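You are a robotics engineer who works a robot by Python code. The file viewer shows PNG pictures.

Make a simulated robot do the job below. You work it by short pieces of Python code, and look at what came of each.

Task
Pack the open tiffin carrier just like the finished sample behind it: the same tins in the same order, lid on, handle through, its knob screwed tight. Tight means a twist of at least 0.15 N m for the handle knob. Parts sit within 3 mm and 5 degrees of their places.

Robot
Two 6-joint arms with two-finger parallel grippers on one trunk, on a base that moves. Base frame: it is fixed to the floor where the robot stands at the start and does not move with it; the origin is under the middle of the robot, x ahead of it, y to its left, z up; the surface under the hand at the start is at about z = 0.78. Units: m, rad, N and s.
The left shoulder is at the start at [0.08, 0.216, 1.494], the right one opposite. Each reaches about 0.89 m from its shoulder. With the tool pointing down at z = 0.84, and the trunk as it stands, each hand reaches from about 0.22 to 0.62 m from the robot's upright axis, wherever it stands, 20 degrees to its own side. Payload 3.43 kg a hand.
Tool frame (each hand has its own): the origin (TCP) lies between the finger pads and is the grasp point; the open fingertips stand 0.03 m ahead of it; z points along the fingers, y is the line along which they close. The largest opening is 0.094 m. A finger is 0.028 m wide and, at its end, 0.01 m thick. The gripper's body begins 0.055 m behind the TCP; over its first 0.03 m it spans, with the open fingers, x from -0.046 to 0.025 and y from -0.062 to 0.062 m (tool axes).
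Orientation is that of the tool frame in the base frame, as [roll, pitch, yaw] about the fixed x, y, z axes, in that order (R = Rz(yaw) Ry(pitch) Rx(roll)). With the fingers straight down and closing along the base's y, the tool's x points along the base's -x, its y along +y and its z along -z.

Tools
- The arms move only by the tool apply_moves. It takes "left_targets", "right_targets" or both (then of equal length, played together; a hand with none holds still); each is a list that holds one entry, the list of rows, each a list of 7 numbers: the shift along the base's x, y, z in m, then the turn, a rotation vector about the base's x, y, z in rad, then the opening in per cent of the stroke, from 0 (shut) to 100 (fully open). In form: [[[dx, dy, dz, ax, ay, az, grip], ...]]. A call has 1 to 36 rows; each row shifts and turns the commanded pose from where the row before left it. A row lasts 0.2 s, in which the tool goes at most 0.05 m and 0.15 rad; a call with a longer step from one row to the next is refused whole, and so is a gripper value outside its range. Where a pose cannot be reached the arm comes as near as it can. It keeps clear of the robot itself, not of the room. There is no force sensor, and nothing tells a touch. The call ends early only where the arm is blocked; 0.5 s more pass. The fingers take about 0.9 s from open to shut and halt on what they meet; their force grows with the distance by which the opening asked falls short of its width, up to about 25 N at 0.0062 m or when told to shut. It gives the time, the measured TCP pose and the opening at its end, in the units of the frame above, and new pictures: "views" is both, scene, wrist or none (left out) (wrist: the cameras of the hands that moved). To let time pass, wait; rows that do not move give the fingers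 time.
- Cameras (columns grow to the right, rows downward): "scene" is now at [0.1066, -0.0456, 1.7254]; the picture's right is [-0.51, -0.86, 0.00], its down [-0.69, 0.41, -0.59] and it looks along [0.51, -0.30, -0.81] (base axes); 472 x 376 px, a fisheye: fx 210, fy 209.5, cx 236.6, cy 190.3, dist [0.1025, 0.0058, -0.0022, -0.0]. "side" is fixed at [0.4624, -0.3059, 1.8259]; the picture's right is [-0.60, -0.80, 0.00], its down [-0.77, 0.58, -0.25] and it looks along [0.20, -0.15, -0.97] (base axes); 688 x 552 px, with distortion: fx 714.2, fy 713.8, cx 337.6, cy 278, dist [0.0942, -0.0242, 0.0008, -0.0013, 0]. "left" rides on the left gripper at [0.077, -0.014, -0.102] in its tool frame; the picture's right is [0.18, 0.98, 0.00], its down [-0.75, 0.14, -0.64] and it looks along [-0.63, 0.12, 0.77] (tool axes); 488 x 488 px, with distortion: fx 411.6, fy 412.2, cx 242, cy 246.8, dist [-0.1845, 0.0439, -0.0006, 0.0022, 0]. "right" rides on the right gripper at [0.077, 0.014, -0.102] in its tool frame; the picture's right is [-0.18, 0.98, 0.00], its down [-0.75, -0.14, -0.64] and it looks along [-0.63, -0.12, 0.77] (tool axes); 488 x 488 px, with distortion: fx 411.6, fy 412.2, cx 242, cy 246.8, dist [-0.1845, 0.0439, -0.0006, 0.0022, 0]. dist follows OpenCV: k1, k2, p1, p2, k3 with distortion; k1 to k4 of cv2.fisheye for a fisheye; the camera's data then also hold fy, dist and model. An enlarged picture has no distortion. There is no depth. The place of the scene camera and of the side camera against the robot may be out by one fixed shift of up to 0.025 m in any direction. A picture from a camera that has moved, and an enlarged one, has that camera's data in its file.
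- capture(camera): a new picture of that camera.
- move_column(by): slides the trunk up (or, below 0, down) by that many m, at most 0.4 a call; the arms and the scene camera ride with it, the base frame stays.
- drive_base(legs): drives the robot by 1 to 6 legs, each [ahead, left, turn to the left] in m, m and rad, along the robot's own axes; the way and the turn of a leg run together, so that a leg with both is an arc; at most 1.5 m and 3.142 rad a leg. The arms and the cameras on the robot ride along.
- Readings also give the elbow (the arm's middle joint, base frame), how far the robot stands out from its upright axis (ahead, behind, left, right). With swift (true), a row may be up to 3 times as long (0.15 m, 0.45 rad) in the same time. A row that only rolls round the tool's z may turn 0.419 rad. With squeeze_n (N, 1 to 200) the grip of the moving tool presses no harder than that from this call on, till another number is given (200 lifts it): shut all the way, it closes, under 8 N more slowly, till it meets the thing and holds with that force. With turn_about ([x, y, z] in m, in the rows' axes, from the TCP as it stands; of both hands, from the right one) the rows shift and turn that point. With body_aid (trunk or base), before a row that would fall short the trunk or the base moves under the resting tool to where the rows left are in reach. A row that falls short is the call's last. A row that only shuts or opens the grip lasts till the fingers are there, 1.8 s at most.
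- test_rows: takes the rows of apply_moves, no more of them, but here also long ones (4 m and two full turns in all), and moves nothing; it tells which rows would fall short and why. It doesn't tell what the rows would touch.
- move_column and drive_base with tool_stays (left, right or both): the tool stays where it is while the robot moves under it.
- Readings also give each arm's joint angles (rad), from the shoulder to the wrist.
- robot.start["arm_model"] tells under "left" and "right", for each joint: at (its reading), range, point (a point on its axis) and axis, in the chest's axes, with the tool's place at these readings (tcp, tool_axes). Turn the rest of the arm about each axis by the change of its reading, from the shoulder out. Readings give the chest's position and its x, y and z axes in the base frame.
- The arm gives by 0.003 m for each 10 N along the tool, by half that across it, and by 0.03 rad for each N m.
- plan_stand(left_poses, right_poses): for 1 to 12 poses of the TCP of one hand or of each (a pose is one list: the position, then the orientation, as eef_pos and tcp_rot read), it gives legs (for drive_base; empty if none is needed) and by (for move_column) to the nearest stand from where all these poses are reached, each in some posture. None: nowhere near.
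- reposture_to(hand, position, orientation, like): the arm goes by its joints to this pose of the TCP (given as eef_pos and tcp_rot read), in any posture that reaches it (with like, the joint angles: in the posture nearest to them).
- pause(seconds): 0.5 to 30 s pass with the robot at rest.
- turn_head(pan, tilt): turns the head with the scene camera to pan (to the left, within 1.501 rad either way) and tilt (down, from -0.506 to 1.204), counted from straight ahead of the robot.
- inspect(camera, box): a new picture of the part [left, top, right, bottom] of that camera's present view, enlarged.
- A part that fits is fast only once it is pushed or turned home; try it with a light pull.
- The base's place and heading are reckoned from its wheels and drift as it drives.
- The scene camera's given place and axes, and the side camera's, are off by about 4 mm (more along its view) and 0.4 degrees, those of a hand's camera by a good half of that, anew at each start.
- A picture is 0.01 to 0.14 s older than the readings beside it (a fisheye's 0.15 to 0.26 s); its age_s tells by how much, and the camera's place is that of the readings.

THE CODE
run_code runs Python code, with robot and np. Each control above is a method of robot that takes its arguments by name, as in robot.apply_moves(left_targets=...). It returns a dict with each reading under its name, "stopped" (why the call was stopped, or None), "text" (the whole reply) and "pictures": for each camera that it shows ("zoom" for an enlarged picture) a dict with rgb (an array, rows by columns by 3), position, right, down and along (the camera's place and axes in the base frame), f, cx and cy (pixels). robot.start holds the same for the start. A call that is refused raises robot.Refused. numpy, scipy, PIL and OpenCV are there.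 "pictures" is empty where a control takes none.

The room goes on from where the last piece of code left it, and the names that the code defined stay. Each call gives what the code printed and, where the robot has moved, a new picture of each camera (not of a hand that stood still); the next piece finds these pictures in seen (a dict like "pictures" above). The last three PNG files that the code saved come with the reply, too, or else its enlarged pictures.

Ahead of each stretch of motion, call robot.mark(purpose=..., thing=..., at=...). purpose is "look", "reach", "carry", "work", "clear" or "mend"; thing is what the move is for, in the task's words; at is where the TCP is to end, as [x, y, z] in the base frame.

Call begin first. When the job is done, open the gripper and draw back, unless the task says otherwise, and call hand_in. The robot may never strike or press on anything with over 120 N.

Request:
begin()

```text
The code runs in /workdir/runs/start0.
time_s: 0.0
left_eef_pos: [0.5837, -0.0402, 1.1158]
left_tcp_rot: [3.14, 0.0, -3.14]
left_gripper_width: 0.0939
left_joint angles: [-0.471, 0.679, 0.0, 1.285, 0.0, -1.965, 0.471]
left_elbow: [0.3087, 0.0999, 1.237]
right_eef_pos: [0.3406, -0.3798, 1.0193]
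right_tcp_rot: [-3.14, 0.002, -3.141]
right_gripper_width: 0.094
right_joint angles: [0.562, -0.099, 0.0, 2.086, -0.002, -1.984, -0.562]
right_elbow: [0.0793, -0.2158, 1.1301]
trunk travel left (down, up): [-0.825, 0.015]
robot x, y, heading: [0.0002, -0.0032, -0.0]
stands out: [0.634, 0.332, 0.31, 0.441]
chest position: [0.0012, 0.0005, 1.4951]
chest axes: [[1.0, 0.0, -0.0002], [0.0, 1.0, 0.0001], [0.0002, -0.0001, 1.0]]
head pan, tilt: [-0.538, 0.939]
at 0 s; pictures: scene, right, left, side
```

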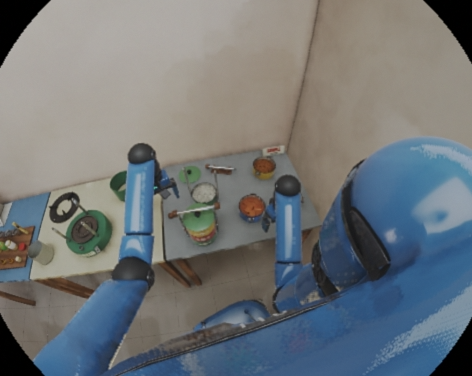

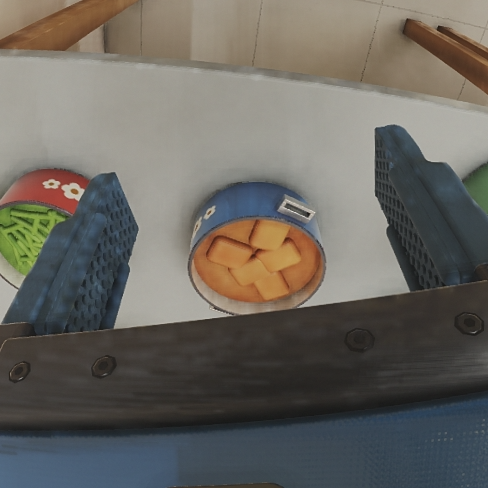

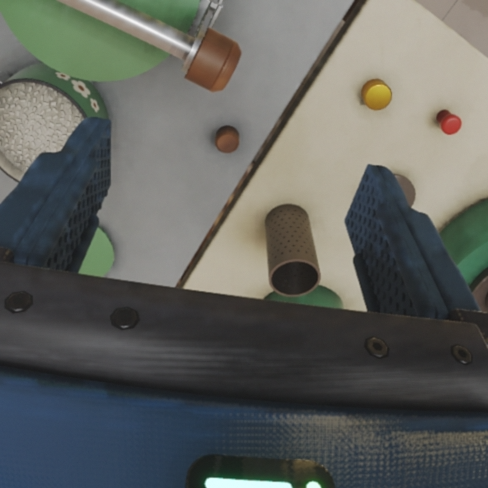

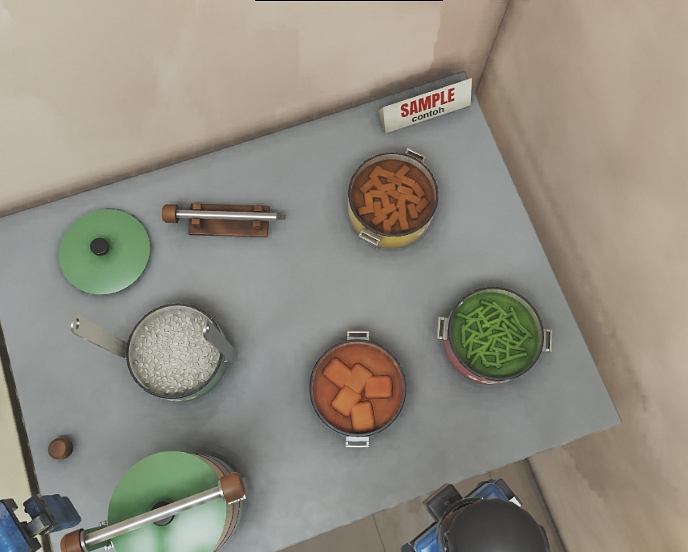

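```python
import json
from PIL import Image
print({k:(v if k not in('pictures','text') else None) for k,v in robot.start.items()})
for k,p in robot.start['pictures'].items():
    print(k,{a:(b if a!='rgb' else b.shape) for a,b in p.items()})
def save(p,name,scale=1):
    im=Image.fromarray(p['rgb'] if isinstance(p,dict) else p)
    if scale!=1: im=im.resize((int(im.width*scale),int(im.height*scale)),Image.LANCZOS)
    im.save(name)
r=robot.inspect(camera='scene',box=[150,140,320,270]); print(r['text']); save(r['pictures']['zoom'],'a.png')
r=robot.inspect(camera='scene',box=[165,190,235,255]); save(r['pictures']['zoom'],'b.png')
r=robot.inspect(camera='side',box=[40,400,260,552]); save(r['pictures']['zoom'],'c.png')
print({a:(b if a!='rgb' else b.shape) for a,b in r['pictures']['zoom'].items()})
```

```text
{'stopped': None, 'text': None, 'time_s': 0.0, 'left_eef_pos': [0.5837, -0.0402, 1.1158], 'left_tcp_rot': [3.14, 0.0, -3.14], 'left_gripper_width': 0.0939, 'left_joint angles': [-0.471, 0.679, 0.0, 1.285, 0.0, -1.965, 0.471], 'left_elbow': [0.3087, 0.0999, 1.237], 'right_eef_pos': [0.3406, -0.3798, 1.0193], 'right_tcp_rot': [-3.14, 0.002, -3.141], 'right_gripper_width': 0.094, 'right_joint angles': [0.562, -0.099, 0.0, 2.086, -0.002, -1.984, -0.562], 'right_elbow': [0.0793, -0.2158, 1.1301], 'trunk travel left (down, up)': [-0.825, 0.015], 'robot x, y, heading': [0.0002, -0.0032, -0.0], 'stands out': [0.634, 0.332, 0.31, 0.441], 'chest position': [0.0012, 0.0005, 1.4951], 'chest axes': [[1.0, 0.0, -0.0002], [0.0, 1.0, 0.0001], [0.0002, -0.0001, 1.0]], 'head pan, tilt': [-0.538, 0.939], 'pictures': None, 'arm_model': {'left': {'at': [-0.47194, 0.67946, 0.0, 1.28509, -0.00035, -1.96437, 0.47124], 'range': [[-1.8675, 1.8675], [-1.15192, 2.16421], [0.0, 0.0], [0.03491, 2.56563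], [-2.86234, 2.86234], [-2.00713, 2.00713], [-3.00197, 3.00197]], 'point': [[0.0797, 0.2158, 0.1021], [0.0797, 0.2158, 0.0002], [0.1405, 0.1847, -0.0844], [0.3082, 0.0991, -0.2584], [0.4045, 0.05, -0.2536], [0.5821, -0.0406, -0.1707], [0.5821, -0.0406, -0.2407]], 'axis': [[-0.0002, 0.0001, 1.0], [-0.4546, -0.8907, 0.0], [0.0, 0.0, 0.0], [-0.4546, -0.8907, 0.0], [-0.8224, 0.4197, -0.3839], [-0.4545, -0.8908, -0.0003], [-0.0005, -0.0001, 1.0]], 'slides': [False, False, False, False, False, False, False], 'tcp': [0.5822, -0.0406, -0.3757], 'tool_axes': [[-1.0, 0.0006, -0.0005], [0.0006, 1.0, 0.0001], [0.0005, 0.0001, -1.0]]}, 'right': {'at': [0.56217, -0.09896, 0.0, 2.08532, -0.00105, -1.98409, -0.562], 'range': [[-1.8675, 1.8675], [-1.15192, 2.16421], [0.0, 0.0], [0.03491, 2.56563], [-2.86234, 2.86234], [-2.00713, 2.00713], [-3.00197, 3.00197]], 'point': [[0.0797, -0.2155, 0.1021], [0.0797, -0.2155, 0.0002], [0.0706, -0.2098, -0.108], [0.0806, -0.2161, -0.3641], [0.1719, -0.2736, -0.3569], [0.3391, -0.3789, -0.2697], [0.3392, -0.379, -0.3397]], 'axis': [[0.0002, -0.0001, -1.0], [-0.533, -0.8461, 0.0], [0.0, 0.0, 0.0], [-0.533, -0.8461, 0.0], [0.774, -0.4876, 0.4039], [-0.5334, -0.8459, 0.0009], [0.0016, -0.0021, -1.0]], 'slides': [False, False, False, False, False, False, False], 'tcp': [0.3394, -0.3793, -0.4747], 'tool_axes': [[-1.0, 0.0005, -0.0016], [0.0005, 1.0, -0.0021], [0.0016, -0.0021, -1.0]]}}}
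scene {'position': array([ 0.1066, -0.0456,  1.7254]), 'right': array([-0.5121, -0.8589,  0.    ]), 'down': array([-0.6935,  0.4135, -0.59  ]), 'along': array([ 0.5067, -0.3022, -0.8074]), 'f': 210.0, 'cx': 236.6, 'cy': 190.3, 'fy': 209.5, 'dist': array([ 0.1025,  0.0058, -0.0022, -0.    ]), 'model': 'fisheye', 'age_s': 0.206, 'rgb': (376, 472, 3)}
right {'position': array([ 0.2647, -0.3648,  1.1219]), 'right': array([ 0.1858,  0.9826, -0.0019]), 'down': array([ 0.7535, -0.1413,  0.642 ]), 'along': array([ 0.6305, -0.1207, -0.7667]), 'f': 411.6, 'cx': 242.0, 'cy': 246.8, 'fy': 412.2, 'dist': array([-0.1845,  0.0439, -0.0006,  0.0022,  0.    ]), 'model': 'radial', 'age_s': 0.133, 'rgb': (488, 488, 3)}
left {'position': array([ 0.5045, -0.0572,  1.2195]), 'right': array([-0.1829,  0.9831,  0.001 ]), 'down': array([0.7546, 0.1398, 0.6411]), 'along': array([ 0.6301,  0.1179, -0.7674]), 'f': 411.6, 'cx': 242.0, 'cy': 246.8, 'fy': 412.2, 'dist': array([-0.1845,  0.0439, -0.0006,  0.0022,  0.    ]), 'model': 'radial', 'age_s': 0.113, 'rgb': (488, 488, 3)}
side {'position': array([ 0.4624, -0.3059,  1.8259]), 'right': array([-0.6035, -0.7973,  0.    ]), 'down': array([-0.7714,  0.5839, -0.2529]), 'along': array([ 0.2017, -0.1527, -0.9675]), 'f': 714.2, 'cx': 337.6, 'cy': 278.0, 'fy': 713.8, 'dist': array([ 0.0942, -0.0242,  0.0008, -0.0013,  0.    ]), 'model': 'radial', 'age_s': 0.112, 'rgb': (552, 688, 3)}
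2.58 times; it has an f, cx and cy of its own
{'position': array([ 0.4624, -0.3059,  1.8259]), 'right': array([-0.6035, -0.7973,  0.    ]), 'down': array([-0.7714,  0.5839, -0.2529]), 'along': array([ 0.2017, -0.1527, -0.9675]), 'f': 2279.4, 'cx': 931.5, 'cy': -327.9, 'age_s': 0.112, 'rgb': (548, 688, 3)}
at 0 s; pictures: a.png, b.png, c.png
```

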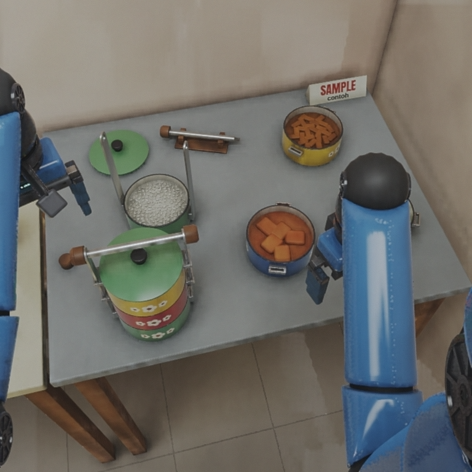

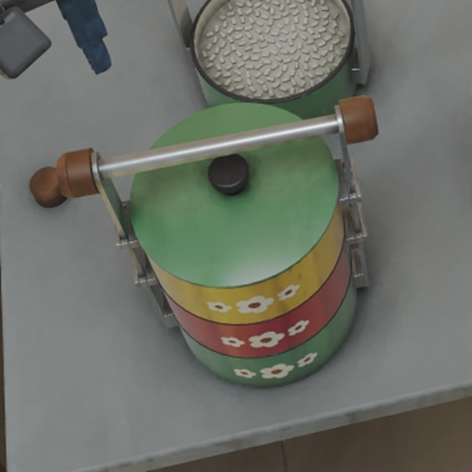

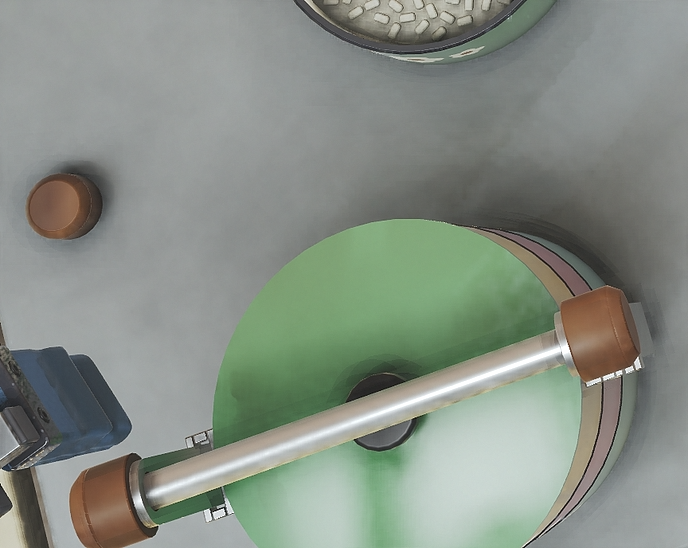

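```python
Z={}
def zoom(cam,box,name=None):
    r=robot.inspect(camera=cam,box=box); p=r['pictures']['zoom']
    if name: Z[name]=p; save(p,name+'.png')
    print(name,r['text'][:40],p['rgb'].shape,p['f'],p['cx'],p['cy'])
    return p
zoom('side',[60,280,250,420],'s_open')
zoom('side',[150,170,300,270],'s_handle')
zoom('side',[45,195,165,305],'s_lid')
```

```text
s_open 3.69 times; it has an f, cx and cy of it (548, 688, 3) 2635.3 1009.2 9.7
s_handle 4.63 times; it has an f, cx and cy of it (548, 688, 3) 3303.6 861.3 541.6
s_lid 5.01 times; it has an f, cx and cy of it (548, 688, 3) 3578.5 1494.3 413.5
at 0 s; pictures: s_open.png, s_handle.png, s_lid.png
```

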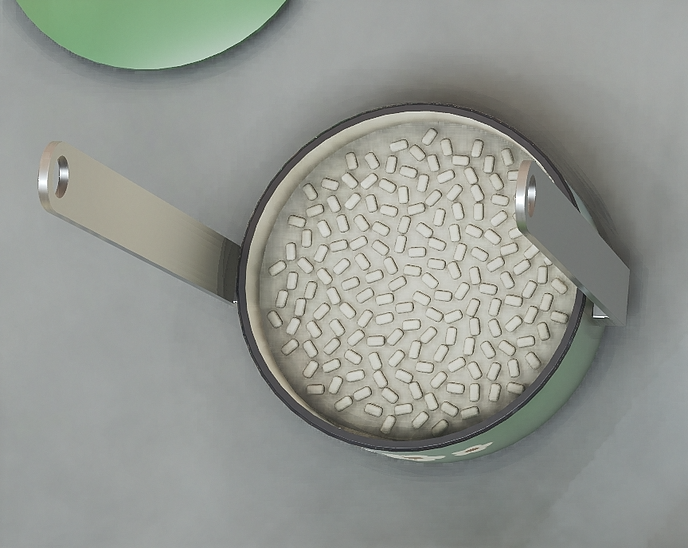

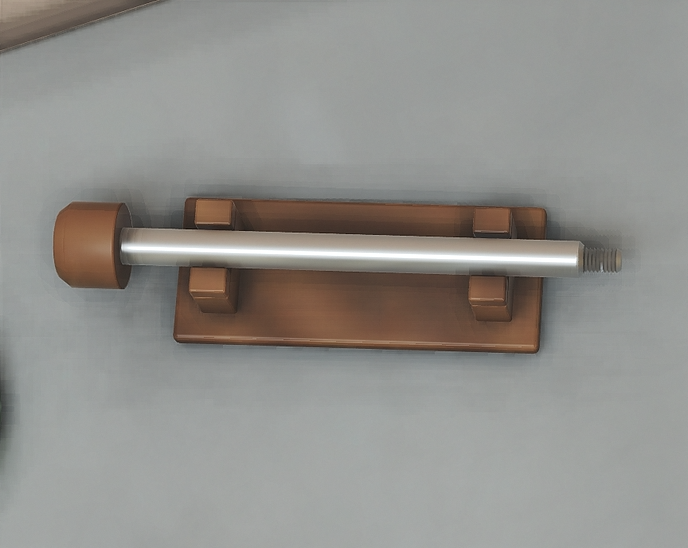

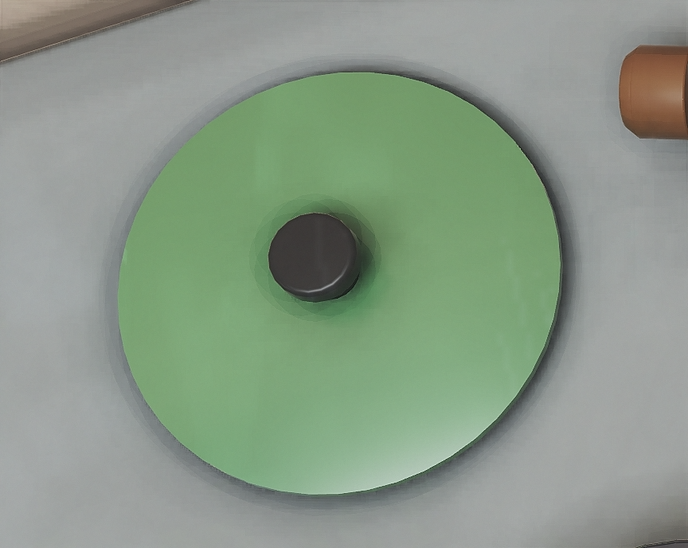

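```python
zoom('side',[425,275,565,395],'s_red')
zoom('side',[330,135,455,260],'s_yel')
zoom('scene',[172,155,242,215],'h_open')
```

```text
s_red 4.58 times; it has an f, cx and cy of it (548, 688, 3) 3270.8 -372.1 13.8
s_yel 4.40 times; it has an f, cx and cy of it (548, 688, 3) 3140.9 102.9 627.0
h_open 6.57 times; it has an f, cx and cy of it (472, 472, 3) 1378.8 436.4 272.0
at 0 s; pictures: s_red.png, s_yel.png, h_open.png
```

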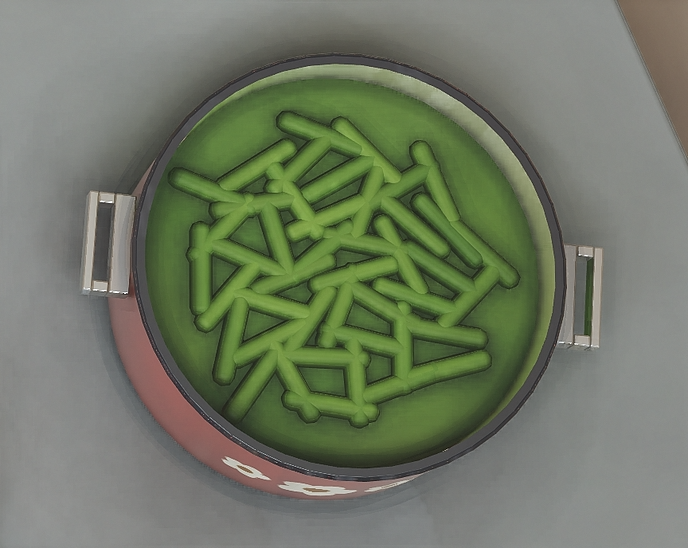

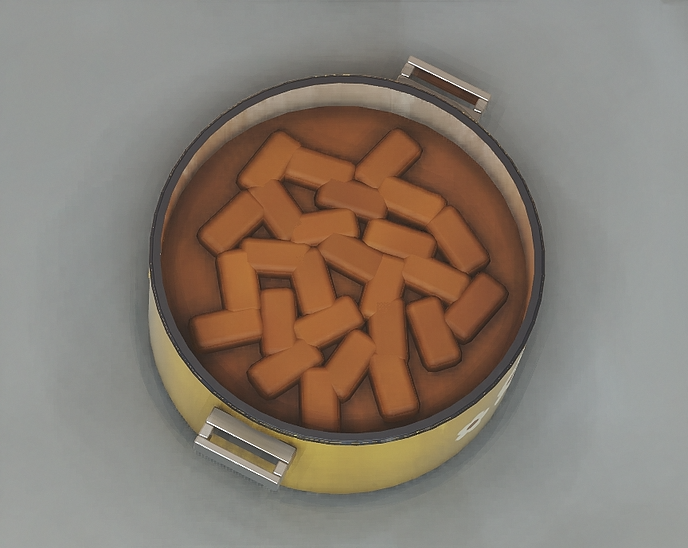

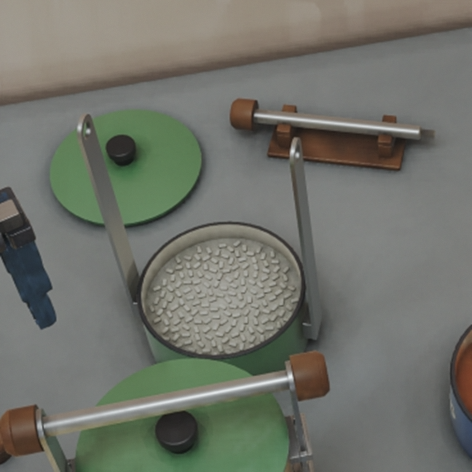

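```python
import cv2
def ray(p,u,v):
    if 'dist' in p and p.get('dist') is not None:
        K=np.array([[p['f'],0,p['cx']],[0,p.get('fy',p['f']),p['cy']],[0,0,1.]])
        pt=np.array([[[u,v]]],float)
        if p['model']=='fisheye': xy=cv2.fisheye.undistortPoints(pt,K,np.array(p['dist'],float))[0,0]
        else: xy=cv2.undistortPointsIter(pt,K,np.array(p['dist'],float),None,None,(3,100,1e-10))[0,0]
    else: xy=np.array([(u-p['cx'])/p['f'],(v-p['cy'])/p['f']])
    d=xy[0]*p['right']+xy[1]*p['down']+p['along']
    return np.array(p['position'],float),d/np.linalg.norm(d)
def proj(p,X):
    X=np.atleast_2d(X)-p['position']
    c=np.stack([X@p['right'],X@p['down'],X@p['along']],1)
    if 'dist' in p and p.get('dist') is not None:
        K=np.array([[p['f'],0,p['cx']],[0,p.get('fy',p['f']),p['cy']],[0,0,1.]])
        if p['model']=='fisheye': return cv2.fisheye.projectPoints(c[None],np.zeros(3),np.zeros(3),K,np.array(p['dist'],float))[0][0]
        return cv2.projectPoints(c,np.zeros(3),np.zeros(3),K,np.array(p['dist'],float))[0][:,0]
    return np.stack([p['cx']+p['f']*c[:,0]/c[:,2],p['cy']+p['f']*c[:,1]/c[:,2]],1)
def onz(p,u,v,z):
    o,d=ray(p,u,v); return o+d*(z-o[2])/d[2]
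def tri(*obs):
    A=np.zeros((3,3));b=np.zeros(3);rs=[]
    for p,u,v in obs:
        o,d=ray(p,u,v); M=np.eye(3)-np.outer(d,d); A+=M;b+=M@o; rs.append((o,M))
    X=np.linalg.solve(A,b)
    return X,[round(float(np.linalg.norm(M@(X-o))),4) for o,M in rs]
np.set_printoptions(precision=4,suppress=True)
print(tri((Z['s_open'],60,177),(Z['h_open'],87,127)))
print(tri((Z['s_open'],528,195),(Z['h_open'],296,152)))
print(tri((Z['s_lid'],311,253),(Z['h_open'],121,146)))
print(tri((Z['s_handle'],622,259),(Z['h_open'],434,135)))
zoom('left',[0,0,280,280],'l0')
zoom('right',[170,160,345,335],'r0')
zoom('right',[0,150,150,300],'r0b')
```

```text
(array([ 0.7613, -0.1659,  1.0355]), [0.0024, 0.0024])
(array([ 0.6708, -0.2766,  1.0345]), [0.0024, 0.0024])
(array([ 0.9142, -0.2164,  0.8379]), [0.0023, 0.0023])
(array([ 0.7909, -0.4552,  0.8339]), [0.0033, 0.0033])
l0 1.51 times; it has an f, cx and cy of it (488, 488, 3) 623.5 426.7 433.1
r0 2.74 times; it has an f, cx and cy of it (488, 488, 3) 1127.5 200.6 241.8
r0b 2.86 times; it has an f, cx and cy of it (488, 488, 3) 1177.4 754.0 312.0
at 0 s; pictures: l0.png, r0.png, r0b.png
```

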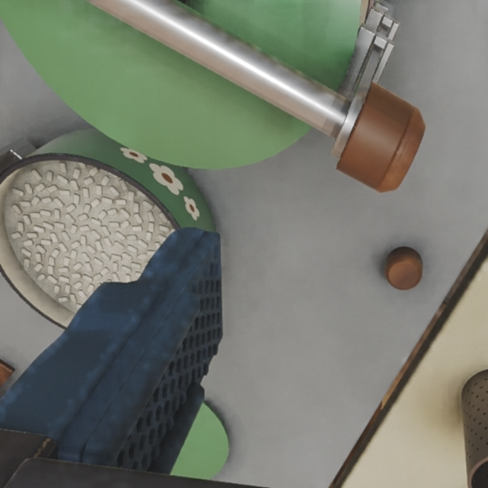

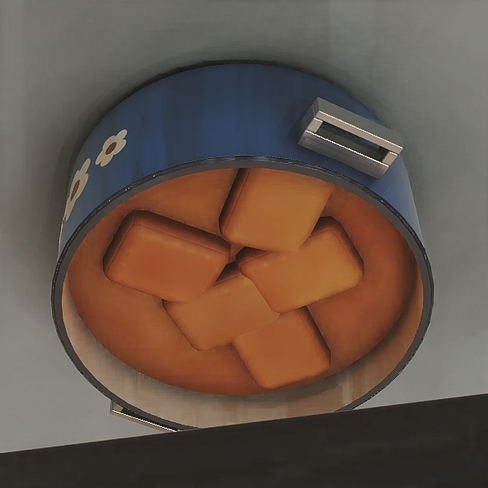

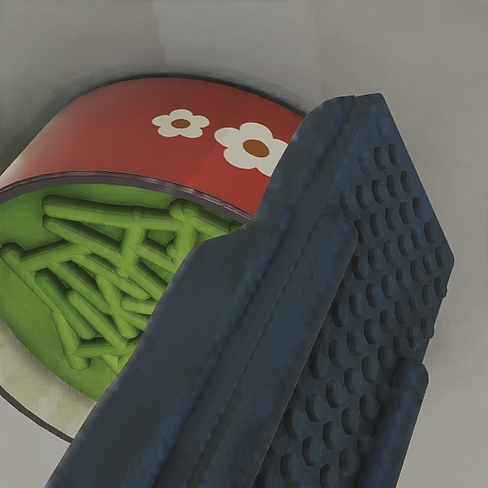

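```python
zoom('side',[298,320,418,455],'s_blue')
zoom('scene',[225,182,280,237],'h_blue')
zoom('side',[20,410,120,490],'s_knob')
```

```text
s_blue 4.09 times; it has an f, cx and cy of it (548, 688, 3) 2918.6 260.6 -171.5
h_blue 8.38 times; it has an f, cx and cy of it (472, 472, 3) 1760.8 99.1 70.6
s_knob 6.91 times; it has an f, cx and cy of it (548, 688, 3) 4935.8 2156.7 -893.0
at 0 s; pictures: s_blue.png, h_blue.png, s_knob.png
```

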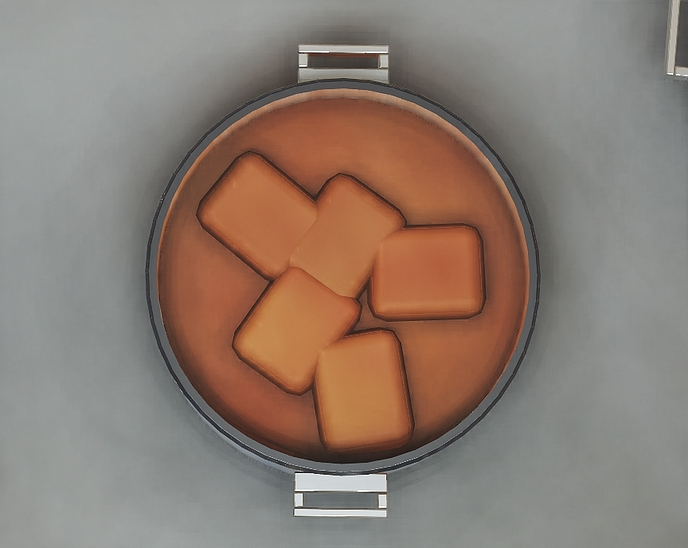

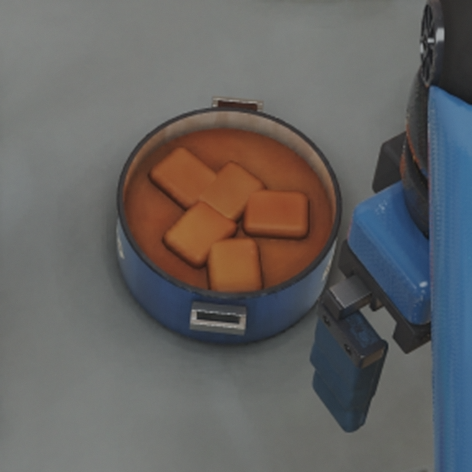

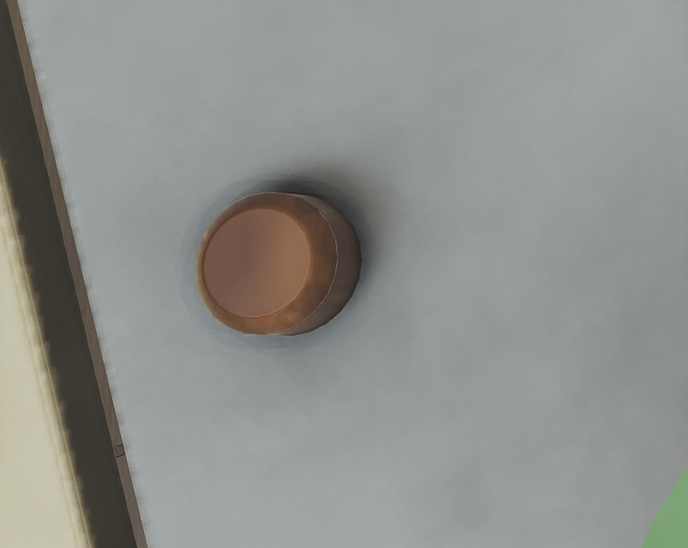

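```python
zoom('scene',[160,190,230,260],'h_sample')
zoom('side',[50,440,260,552],'s_sample')
zoom('left',[150,0,280,170],'l_knob')
```

```text
h_sample 6.33 times; it has an f, cx and cy of it (472, 472, 3) 1328.9 513.4 2.4
s_sample 3.35 times; it has an f, cx and cy of it (548, 688, 3) 2390.8 943.4 -370.6
l_knob 2.57 times; it has an f, cx and cy of it (488, 488, 3) 1056.0 320.8 686.2
at 0 s; pictures: h_sample.png, s_sample.png, l_knob.png
```

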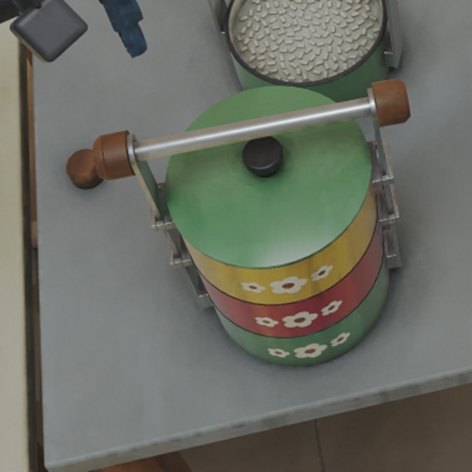

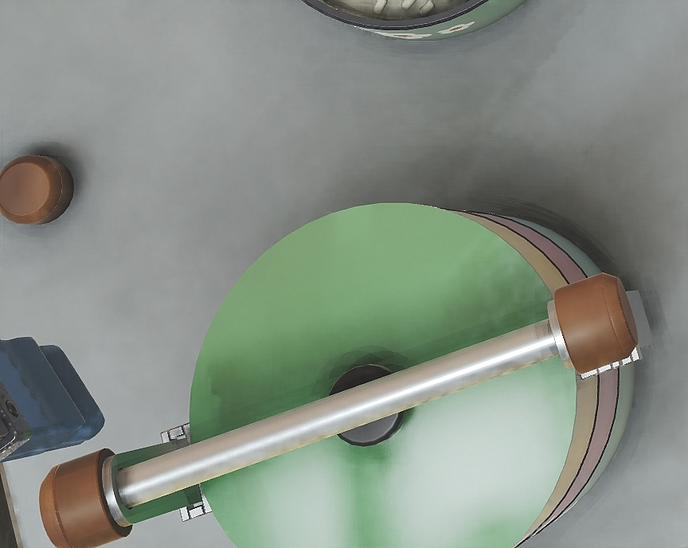

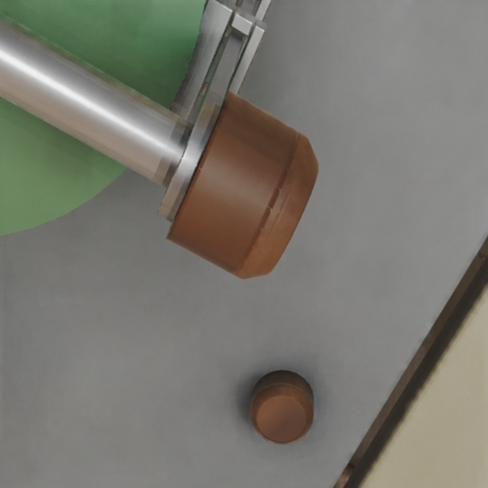

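```python
S=robot.start['pictures']
print('knob top', tri((Z['s_knob'],256,263),(Z['l_knob'],281,415)), tri((Z['s_knob'],256,263),(Z['h_sample'],81,166)))
print('blue food', tri((Z['s_blue'],427,270),(Z['r0'],165,260)), tri((Z['s_blue'],427,270),(Z['h_blue'],277,212)))
print('blue ear', tri((Z['s_blue'],340,500),(Z['r0'],351,143)), tri((Z['s_blue'],340,500),(Z['h_blue'],218,316)),tri((Z['r0'],351,143),(Z['h_blue'],218,316)))
print('sample lid knob',tri((Z['s_sample'],365,408),(Z['h_sample'],262,153)))
print('sample ends',tri((Z['s_sample'],120,486),(Z['h_sample'],134,151)),tri((Z['s_sample'],558,333),(Z['h_sample'],372,105)))
print('sample L end w left',tri((Z['s_sample'],120,486),(Z['l_knob'],178,155)))
for n,(u,v) in dict(FR=(622,423),BR=(472,88),F1=(278,551),B1=(0,217),L1=(0,325),L2=(42,500)).items(): print(n,onz(S['side'],u,v,0.785))
for n,(u,v) in dict(FL=(45,470),F2=(470,368),).items(): print(n,onz(Z['h_sample'],u,v,0.785))
print('red',onz(Z['s_red'],350,266,0.85),'ears',onz(Z['s_red'],104,244,0.84),onz(Z['s_red'],585,297,0.84))
print('yel',onz(Z['s_yel'],347,260,0.85),'ears',onz(Z['s_yel'],447,85,0.84),onz(Z['s_yel'],245,452,0.84))
print('blue',onz(Z['s_blue'],343,277,0.85))
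print('open',onz(Z['s_open'],412,276,0.85))
print('handle',onz(Z['s_handle'],55,245,0.825),onz(Z['s_handle'],622,259,0.825))
r=robot.capture(camera='scene'); save(r['pictures']['scene'],'a.png',2.5)
zoom('scene',[130,200,340,376],'h_floor')
```

```text
knob top (array([ 0.7007, -0.0308,  0.8263]), [0.0111, 0.0111]) (array([ 0.7126, -0.018 ,  0.8163]), [0.0019, 0.0019])
blue food (array([ 0.512 , -0.4197,  0.8283]), [0.0049, 0.0049]) (array([ 0.5126, -0.4103,  0.8535]), [0.0022, 0.0022])
blue ear (array([ 0.4705, -0.3507,  0.8333]), [0.0061, 0.0061]) (array([ 0.471 , -0.3419,  0.8591]), [0.0021, 0.0021]) (array([ 0.4931, -0.3571,  0.8055]), [0.0019, 0.0019])
sample lid knob (array([ 0.539 , -0.1238,  1.0032]), [0.0019, 0.0019])
sample ends (array([ 0.5634, -0.0555,  1.0303]), [0.0016, 0.0016]) (array([ 0.5181, -0.1921,  1.0324]), [0.0015, 0.0015])
sample L end w left (array([ 0.5524, -0.0679,  1.0571]), [0.007, 0.007])
FR [ 0.2693 -0.6624  0.785 ]
BR [ 0.8006 -0.8325  0.785 ]
F1 [ 0.4237 -0.1758  0.785 ]
B1 [ 1.0627 -0.1219  0.785 ]
L1 [ 0.9188 -0.0373  0.785 ]
L2 [0.673  0.0395 0.785 ]
FL [0.5172 0.0897 0.785 ]
F2 [ 0.4292 -0.2011  0.785 ]
red [ 0.4713 -0.5864  0.85  ] ears [ 0.522  -0.5337  0.84  ] [ 0.4209 -0.6402  0.84  ]
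yel [ 0.7172 -0.6002  0.85  ] ears [ 0.7491 -0.6696  0.84  ] [ 0.6872 -0.5347  0.84  ]
blue [ 0.5265 -0.3888  0.85  ]
open [ 0.7184 -0.2204  0.85  ]
handle [ 0.9055 -0.3171  0.825 ] [ 0.7919 -0.4592  0.825 ]
h_floor 1.70 times; it has an f, cx and cy of it (472, 472, 3) 356.6 240.0 17.8
at 0 s; pictures: a.png, h_floor.png
```

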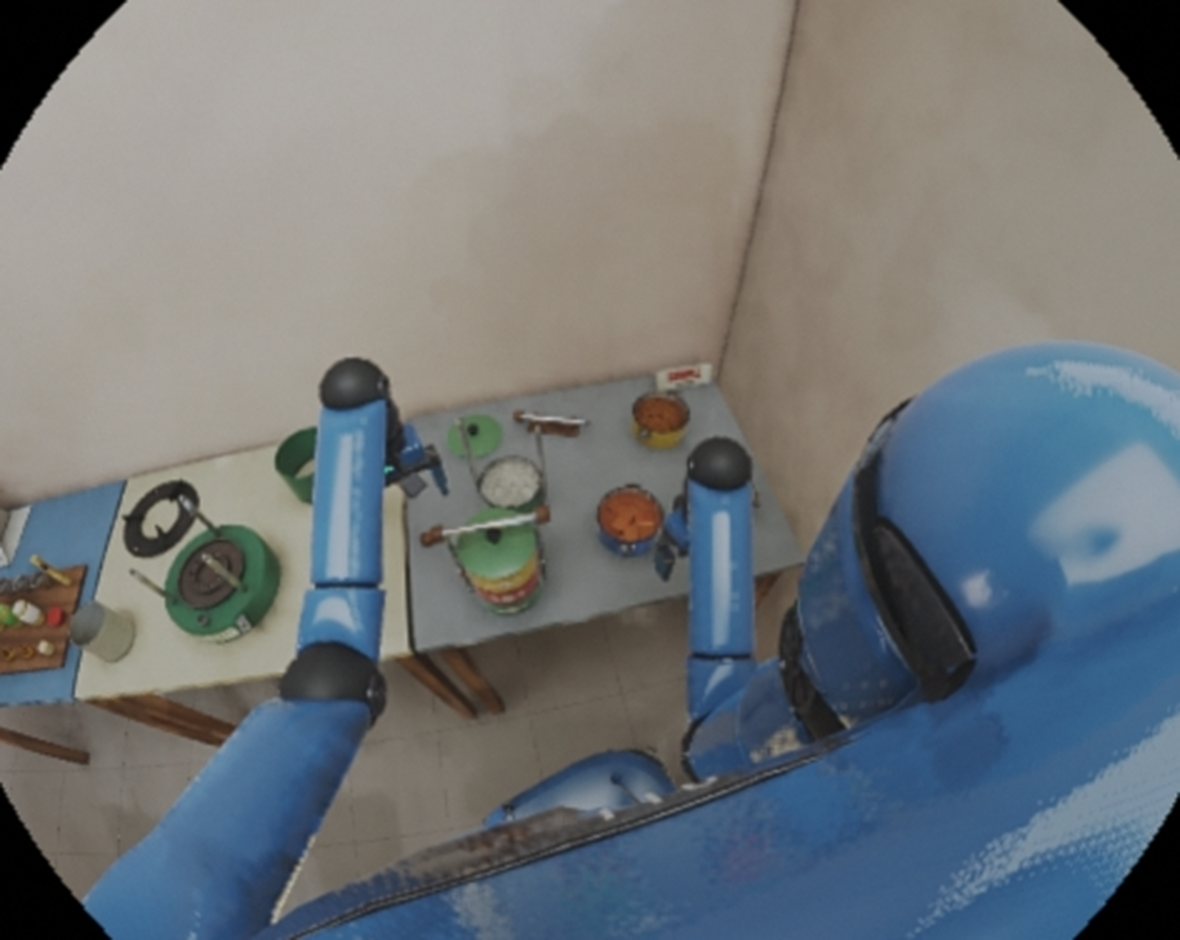

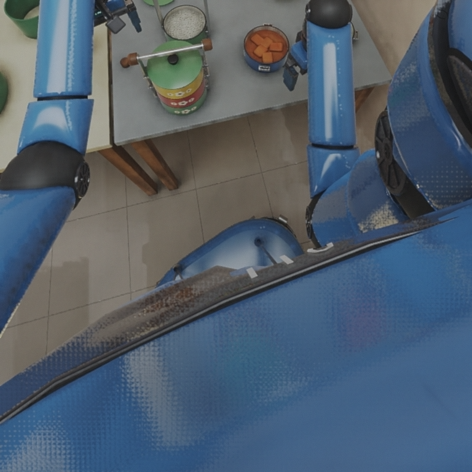

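```python
from scipy.spatial.transform import Rotation as Rot
from scipy.optimize import least_squares
AM=robot.start['arm_model']
def fk(h,q,full=False):
    m=AM[h]; R=np.eye(3); t=np.zeros(3); pts=[]
    for i in range(7):
        a=np.array(m['axis'][i]); p=np.array(m['point'][i])
        pts.append(R@p+t)
        if np.linalg.norm(a)<.5: continue
        Ri=Rot.from_rotvec(a/np.linalg.norm(a)*(q[i]-m['at'][i])).as_matrix()
        t=R@(p-Ri@p)+t; R=R@Ri
    P=R@np.array(m['tcp'])+t; Rt=R@np.array(m['tool_axes']).T
    return (P,Rt,pts) if full else (P,Rt)
def Rz(a): return Rot.from_euler('z',a).as_matrix()
def ik(h,P,R,stand,q0=None):
    # stand = x,y,heading,chest z
    Rc=Rz(stand[2]); c=np.array([stand[0],stand[1],stand[3]])
    Pl=Rc.T@(np.array(P)-c); Rl=Rc.T@R
    idx=[0,1,3,4,5,6]; rg=np.array(AM[h]['range'])[idx]
    q0=np.array(AM[h]['at'] if q0 is None else q0)
    def f(x):
        q=np.zeros(7); q[idx]=x; p,r=fk(h,q)
        return np.r_[p-Pl,0.2*Rot.from_matrix(r@Rl.T).as_rotvec()]
    s=least_squares(f,np.clip(q0[idx],rg[:,0]+1e-3,rg[:,1]-1e-3),bounds=(rg[:,0],rg[:,1]),max_nfev=60)
    q=np.zeros(7); q[idx]=s.x
    return q,float(np.linalg.norm(s.fun)),float(np.min(np.minimum(s.x-rg[:,0],rg[:,1]-s.x)))
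def Rdown(yaw_deg): # tool down; yaw = direction of tool y from base +y
    return Rz(np.radians(yaw_deg))@np.diag([-1.,1,-1])
p=zoom('scene',[180,270,310,350],'h_base')
p=zoom('scene',[150,240,230,300],'h_legs')
for z in (0.1,0.2,0.3):
    print(z,[onz(Z['h_floor'],u,v,z) for u,v in [(283,219),(255,218),(215,238),(165,275),(302,255)]])
print('legs',[onz(Z['h_floor'],u,v,0.0) for u,v in [(152,193),(172,187)]])
```

```text
h_base 3.05 times; it has an f, cx and cy of it (472, 472, 3) 640.8 203.8 -182.7
h_legs 5.25 times; it has an f, cx and cy of it (472, 472, 3) 1101.9 506.9 -218.7
0.1 [array([ 0.1831, -0.2914,  0.1   ]), array([ 0.2434, -0.1972,  0.1   ]), array([ 0.2652, -0.0271,  0.1   ]), array([0.2572, 0.1873, 0.1   ]), array([ 0.0475, -0.2847,  0.1   ])]
0.2 [array([ 0.1784, -0.2763,  0.2   ]), array([ 0.235 , -0.1879,  0.2   ]), array([ 0.2555, -0.0282,  0.2   ]), array([0.2479, 0.173 , 0.2   ]), array([ 0.0511, -0.27  ,  0.2   ])]
0.3 [array([ 0.1737, -0.2612,  0.3   ]), array([ 0.2266, -0.1785,  0.3   ]), array([ 0.2457, -0.0294,  0.3   ]), array([0.2386, 0.1587, 0.3   ]), array([ 0.0548, -0.2553,  0.3   ])]
legs [array([0.5663, 0.1319, 0.    ]), array([0.5434, 0.0461, 0.    ])]
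at 0 s; pictures: h_base.png, h_legs.png
```

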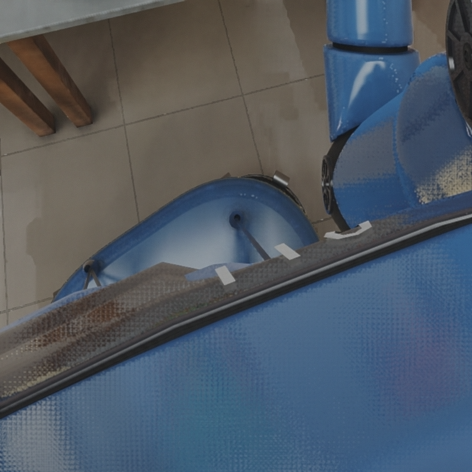

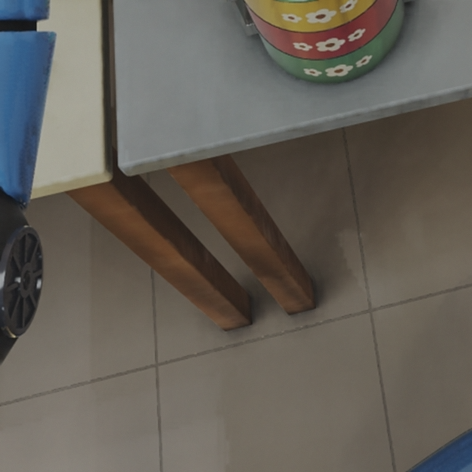

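```python
from scipy.ndimage import map_coordinates, gaussian_filter
from PIL import ImageDraw
def ellipse_from(pts):
    (cx,cy),(a,b),an=cv2.fitEllipse(np.array(pts,np.float32)); return cx,cy,a/2,b/2,np.radians(an)
def ell_pts(e,n=120):
    cx,cy,a,b,an=e; t=np.linspace(0,2*np.pi,n,endpoint=False)
    return np.stack([cx+a*np.cos(t)*np.cos(an)-b*np.sin(t)*np.sin(an),cy+a*np.cos(t)*np.sin(an)+b*np.sin(t)*np.cos(an)],1)
def show(p,name,pts=(),lines=(),scale=2,crop=None):
    im=Image.fromarray(p['rgb']); x0=y0=0
    if crop: im=im.crop(crop); x0,y0=crop[:2]
    im=im.resize((int(im.width*scale),int(im.height*scale)),Image.BICUBIC); d=ImageDraw.Draw(im)
    T=lambda q:((q[0]-x0+.5)*scale-.5,(q[1]-y0+.5)*scale-.5)
    for q in pts:
        x,y=T(q); d.ellipse([x-1.5,y-1.5,x+1.5,y+1.5],fill=(255,0,255))
    for L in lines: d.line([T(q) for q in L],fill=(0,255,255),width=1)
    im.save(name); return im
def grid(p,name,crop,scale=4,step=10,gain=1.0):
    a=np.clip(p['rgb'].astype(float)*gain,0,255).astype(np.uint8)
    im=Image.fromarray(a).crop(crop); x0,y0=crop[:2]
    im=im.resize((int(im.width*scale),int(im.height*scale)),Image.BICUBIC); d=ImageDraw.Draw(im)
    for x in range((x0//step+1)*step,crop[2],step):
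        X=(x-x0+.5)*scale-.5; d.line([(X,0),(X,6)],fill=(255,255,0)); d.text((X-8,7),str(x),fill=(255,255,0))
    for y in range((y0//step+1)*step,crop[3],step):
        Y=(y-y0+.5)*scale-.5; d.line([(0,Y),(6,Y)],fill=(255,255,0)); d.text((8,Y-5),str(y),fill=(255,255,0))
    if name: im.save(name)
    return im
# centre line of the dark rim band, picked by hand
RIM={('blue','s_blue'):[(343,84),(152,277),(534,277),(343,467),(208,141),(478,141),(209,413),(477,412)],
('blue','h_blue'):[(230,110),(120,203),(338,207),(229,295),(150,138),(310,142),(150,266),(305,270)],
('blue','r0'):[(245,163),(57,295),(429,290),(120,199),(370,200),(115,398),(375,391),(175,173),(315,172)],
('open','s_open'):[(420,108),(242,280),(400,445),(300,155),(290,400),(520,405),(490,122),(578,310)],
('open','h_open'):[(225,226),(141,295),(303,285),(220,357),(165,245),(282,245),(160,337),(282,335)],
('open','l0'):[(60,157),(10,170),(120,172),(165,212),(3,276),(40,311),(62,324)],
('red','s_red'):[(340,59),(140,255),(560,280),(350,473),(200,112),(495,117),(200,410),(495,420)],
('red','r0b'):[(100,177),(30,186),(170,186),(235,212),(10,400),(60,432)],
('yel','s_yel'):[(345,79),(155,260),(539,260),(350,439),(210,132),(482,132),(210,386),(480,390)]}
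ims=[]
for (o,n),pts in RIM.items():
    ims.append(show(Z[n],'t.png',pts,scale=1))
W=Image.new('RGB',(688*3,548*3))
for i,im in enumerate(ims): W.paste(im,((i%3)*688,(i//3)*548))
W.save('a.png')
```

```text
at 0 s; pictures: t.png
```

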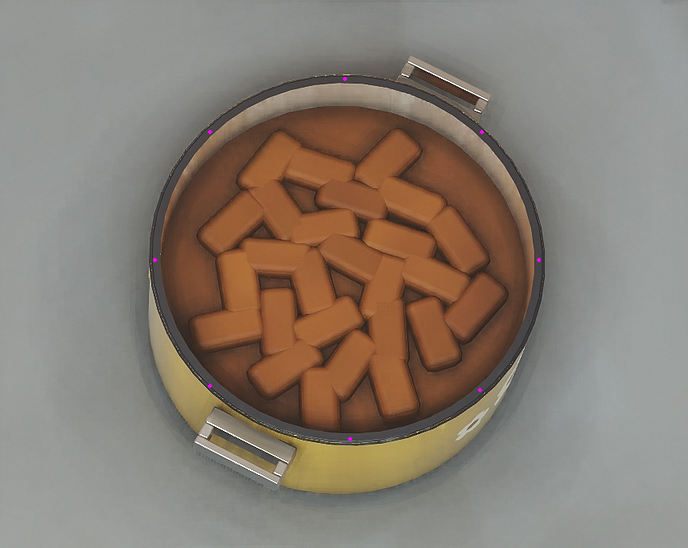

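View /workdir/runs/start0/a.png

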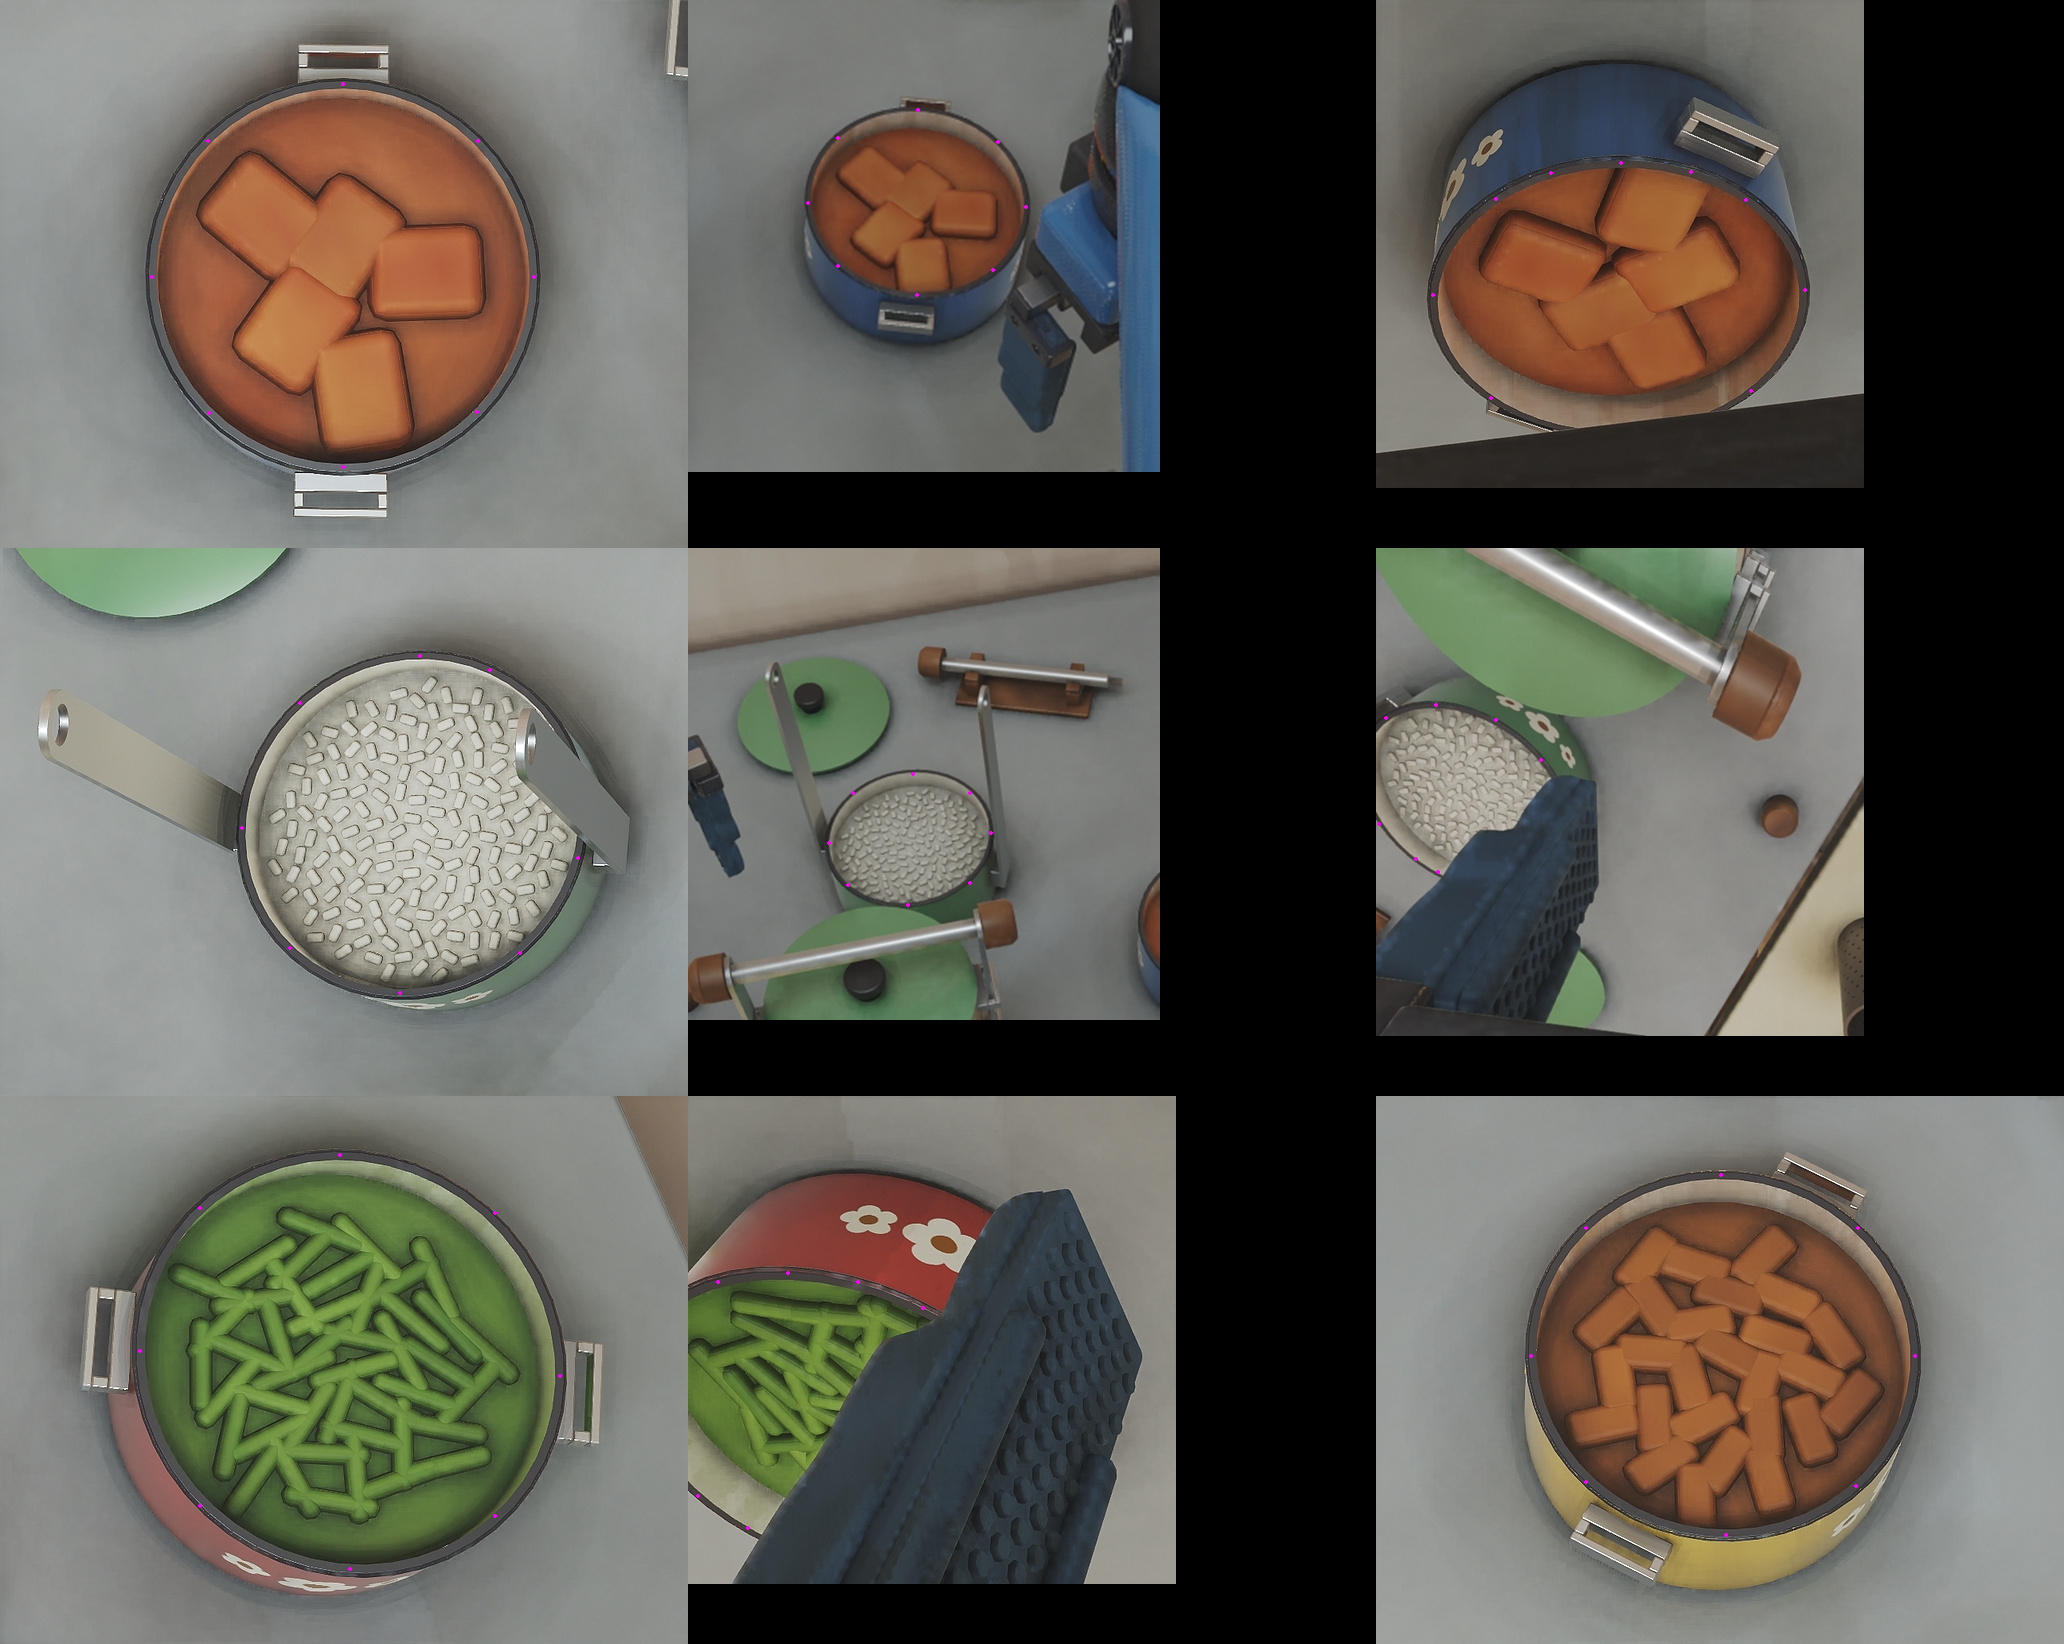

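```python
def camof(n): return {'s':'side','h':'scene','l':'left','r':'right'}[n[0]]
def corr(p,c):
    # c: 3 shift (base), 3 rot (base)
    R=Rot.from_rotvec(c[3:]).as_matrix(); q=dict(p)
    q['position']=p['position']+c[:3]
    for k in('right','down','along'): q[k]=R@p[k]
    return q
PTS={'knob':[('s_knob',256,263),('l_knob',281,415),('h_sample',81,166)],
'hL':[('s_open',58,177),('h_open',87,127)],'hR':[('s_open',527,195),('h_open',296,152)],
'lidk':[('s_lid',311,253),('h_open',121,146)],
'ear':[('s_blue',340,500),('r0',351,143),('h_blue',218,316)],
'sL':[('s_sample',120,486),('h_sample',134,151),('l_knob',182,155)],
'sR':[('s_sample',558,333),('h_sample',372,105)],
'tip':[('s_handle',622,259),('h_open',434,135)]}
cams=['side','scene','left','right']; objs=['blue','open','red','yel']; pn=list(PTS)
def unpack(x):
    com=x[:3]; C={c:x[3+6*i:9+6*i].copy() for i,c in enumerate(cams)}
    own={c:C[c].copy() for c in C}
    C['side'][:3]+=com; C['scene'][:3]+=com
    k=27; O={o:x[k+2*i:k+2*i+2] for i,o in enumerate(objs)}; k+=8
    zr,rr=x[k],x[k+1]; k+=2
    P={n:x[k+3*i:k+3*i+3] for i,n in enumerate(pn)}
    return com,own,C,O,zr,rr,P
def res(x):
    com,own,C,O,zr,rr,P=unpack(x); r=list(com/0.015)
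    for c in cams:
        s=1 if c in('side','scene') else .55
        r+=list(own[c][:3]/(0.003*s))+list(own[c][3:]/(0.005*s))
    for (o,n),pts in RIM.items():
        p=corr(Z[n],C[camof(n)])
        for u,v in pts: r.append((np.linalg.norm(onz(p,u,v,zr)[:2]-O[o])-rr)/0.0006)
    for n,ob in PTS.items():
        for im,u,v in ob:
            p=corr(Z[im],C[camof(im)]); r+=list((proj(p,P[n])[0]-[u,v])/2.0)
    return np.array(r)
x0=np.r_[np.zeros(27),.526,-.389,.718,-.22,.47,-.586,.717,-.6,.84,.065,np.concatenate([tri(*[(Z[a],u,v) for a,u,v in PTS[n]])[0] for n in pn])]
s=least_squares(res,x0,x_scale=0.01); com,own,C0,O,zr,rr,P0=unpack(s.x)
sd=np.sqrt(np.diag(np.linalg.inv(s.jac.T@s.jac)))
print('cost',s.cost,len(s.fun),'com',com,sd[:3]); print(own); print(O,zr,rr,sd[27:37]); print(P0)
Zc=lambda n:corr(Z[n],C0[camof(n)])
```

```text
cost 55.40507062592852 135 com [-0.0016 -0.0153 -0.0313] [0.0032 0.0034 0.0046]
{'side': array([-0.0004,  0.0001, -0.0016,  0.003 ,  0.001 ,  0.0013]), 'scene': array([ 0.0003, -0.0007,  0.0004, -0.0015, -0.0013, -0.0039]), 'left': array([-0.0002, -0.0001,  0.0017,  0.    , -0.0003, -0.0015]), 'right': array([ 0.0002,  0.0002, -0.0014,  0.    ,  0.0015,  0.0021])}
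{'blue': array([ 0.523 , -0.3993]), 'open': array([ 0.7082, -0.2356]), 'red': array([ 0.4693, -0.5908]), 'yel': array([ 0.7079, -0.6039])} 0.8457574068376841 0.061645798428764234 [0.0016 0.0018 0.0024 0.0014 0.0016 0.0027 0.0026 0.0029 0.0025 0.0004]
{'knob': array([ 0.7035, -0.0369,  0.8028]), 'hL': array([ 0.7524, -0.1821,  1.0157]), 'hR': array([ 0.6636, -0.2912,  1.0135]), 'lidk': array([ 0.9008, -0.2317,  0.8243]), 'ear': array([ 0.4668, -0.3559,  0.8377]), 'sL': array([ 0.5578, -0.0731,  1.0093]), 'sR': array([ 0.5135, -0.2076,  1.0102]), 'tip': array([ 0.7804, -0.4668,  0.8179])}
at 0 s; pictures: none, as the robot has not moved
```

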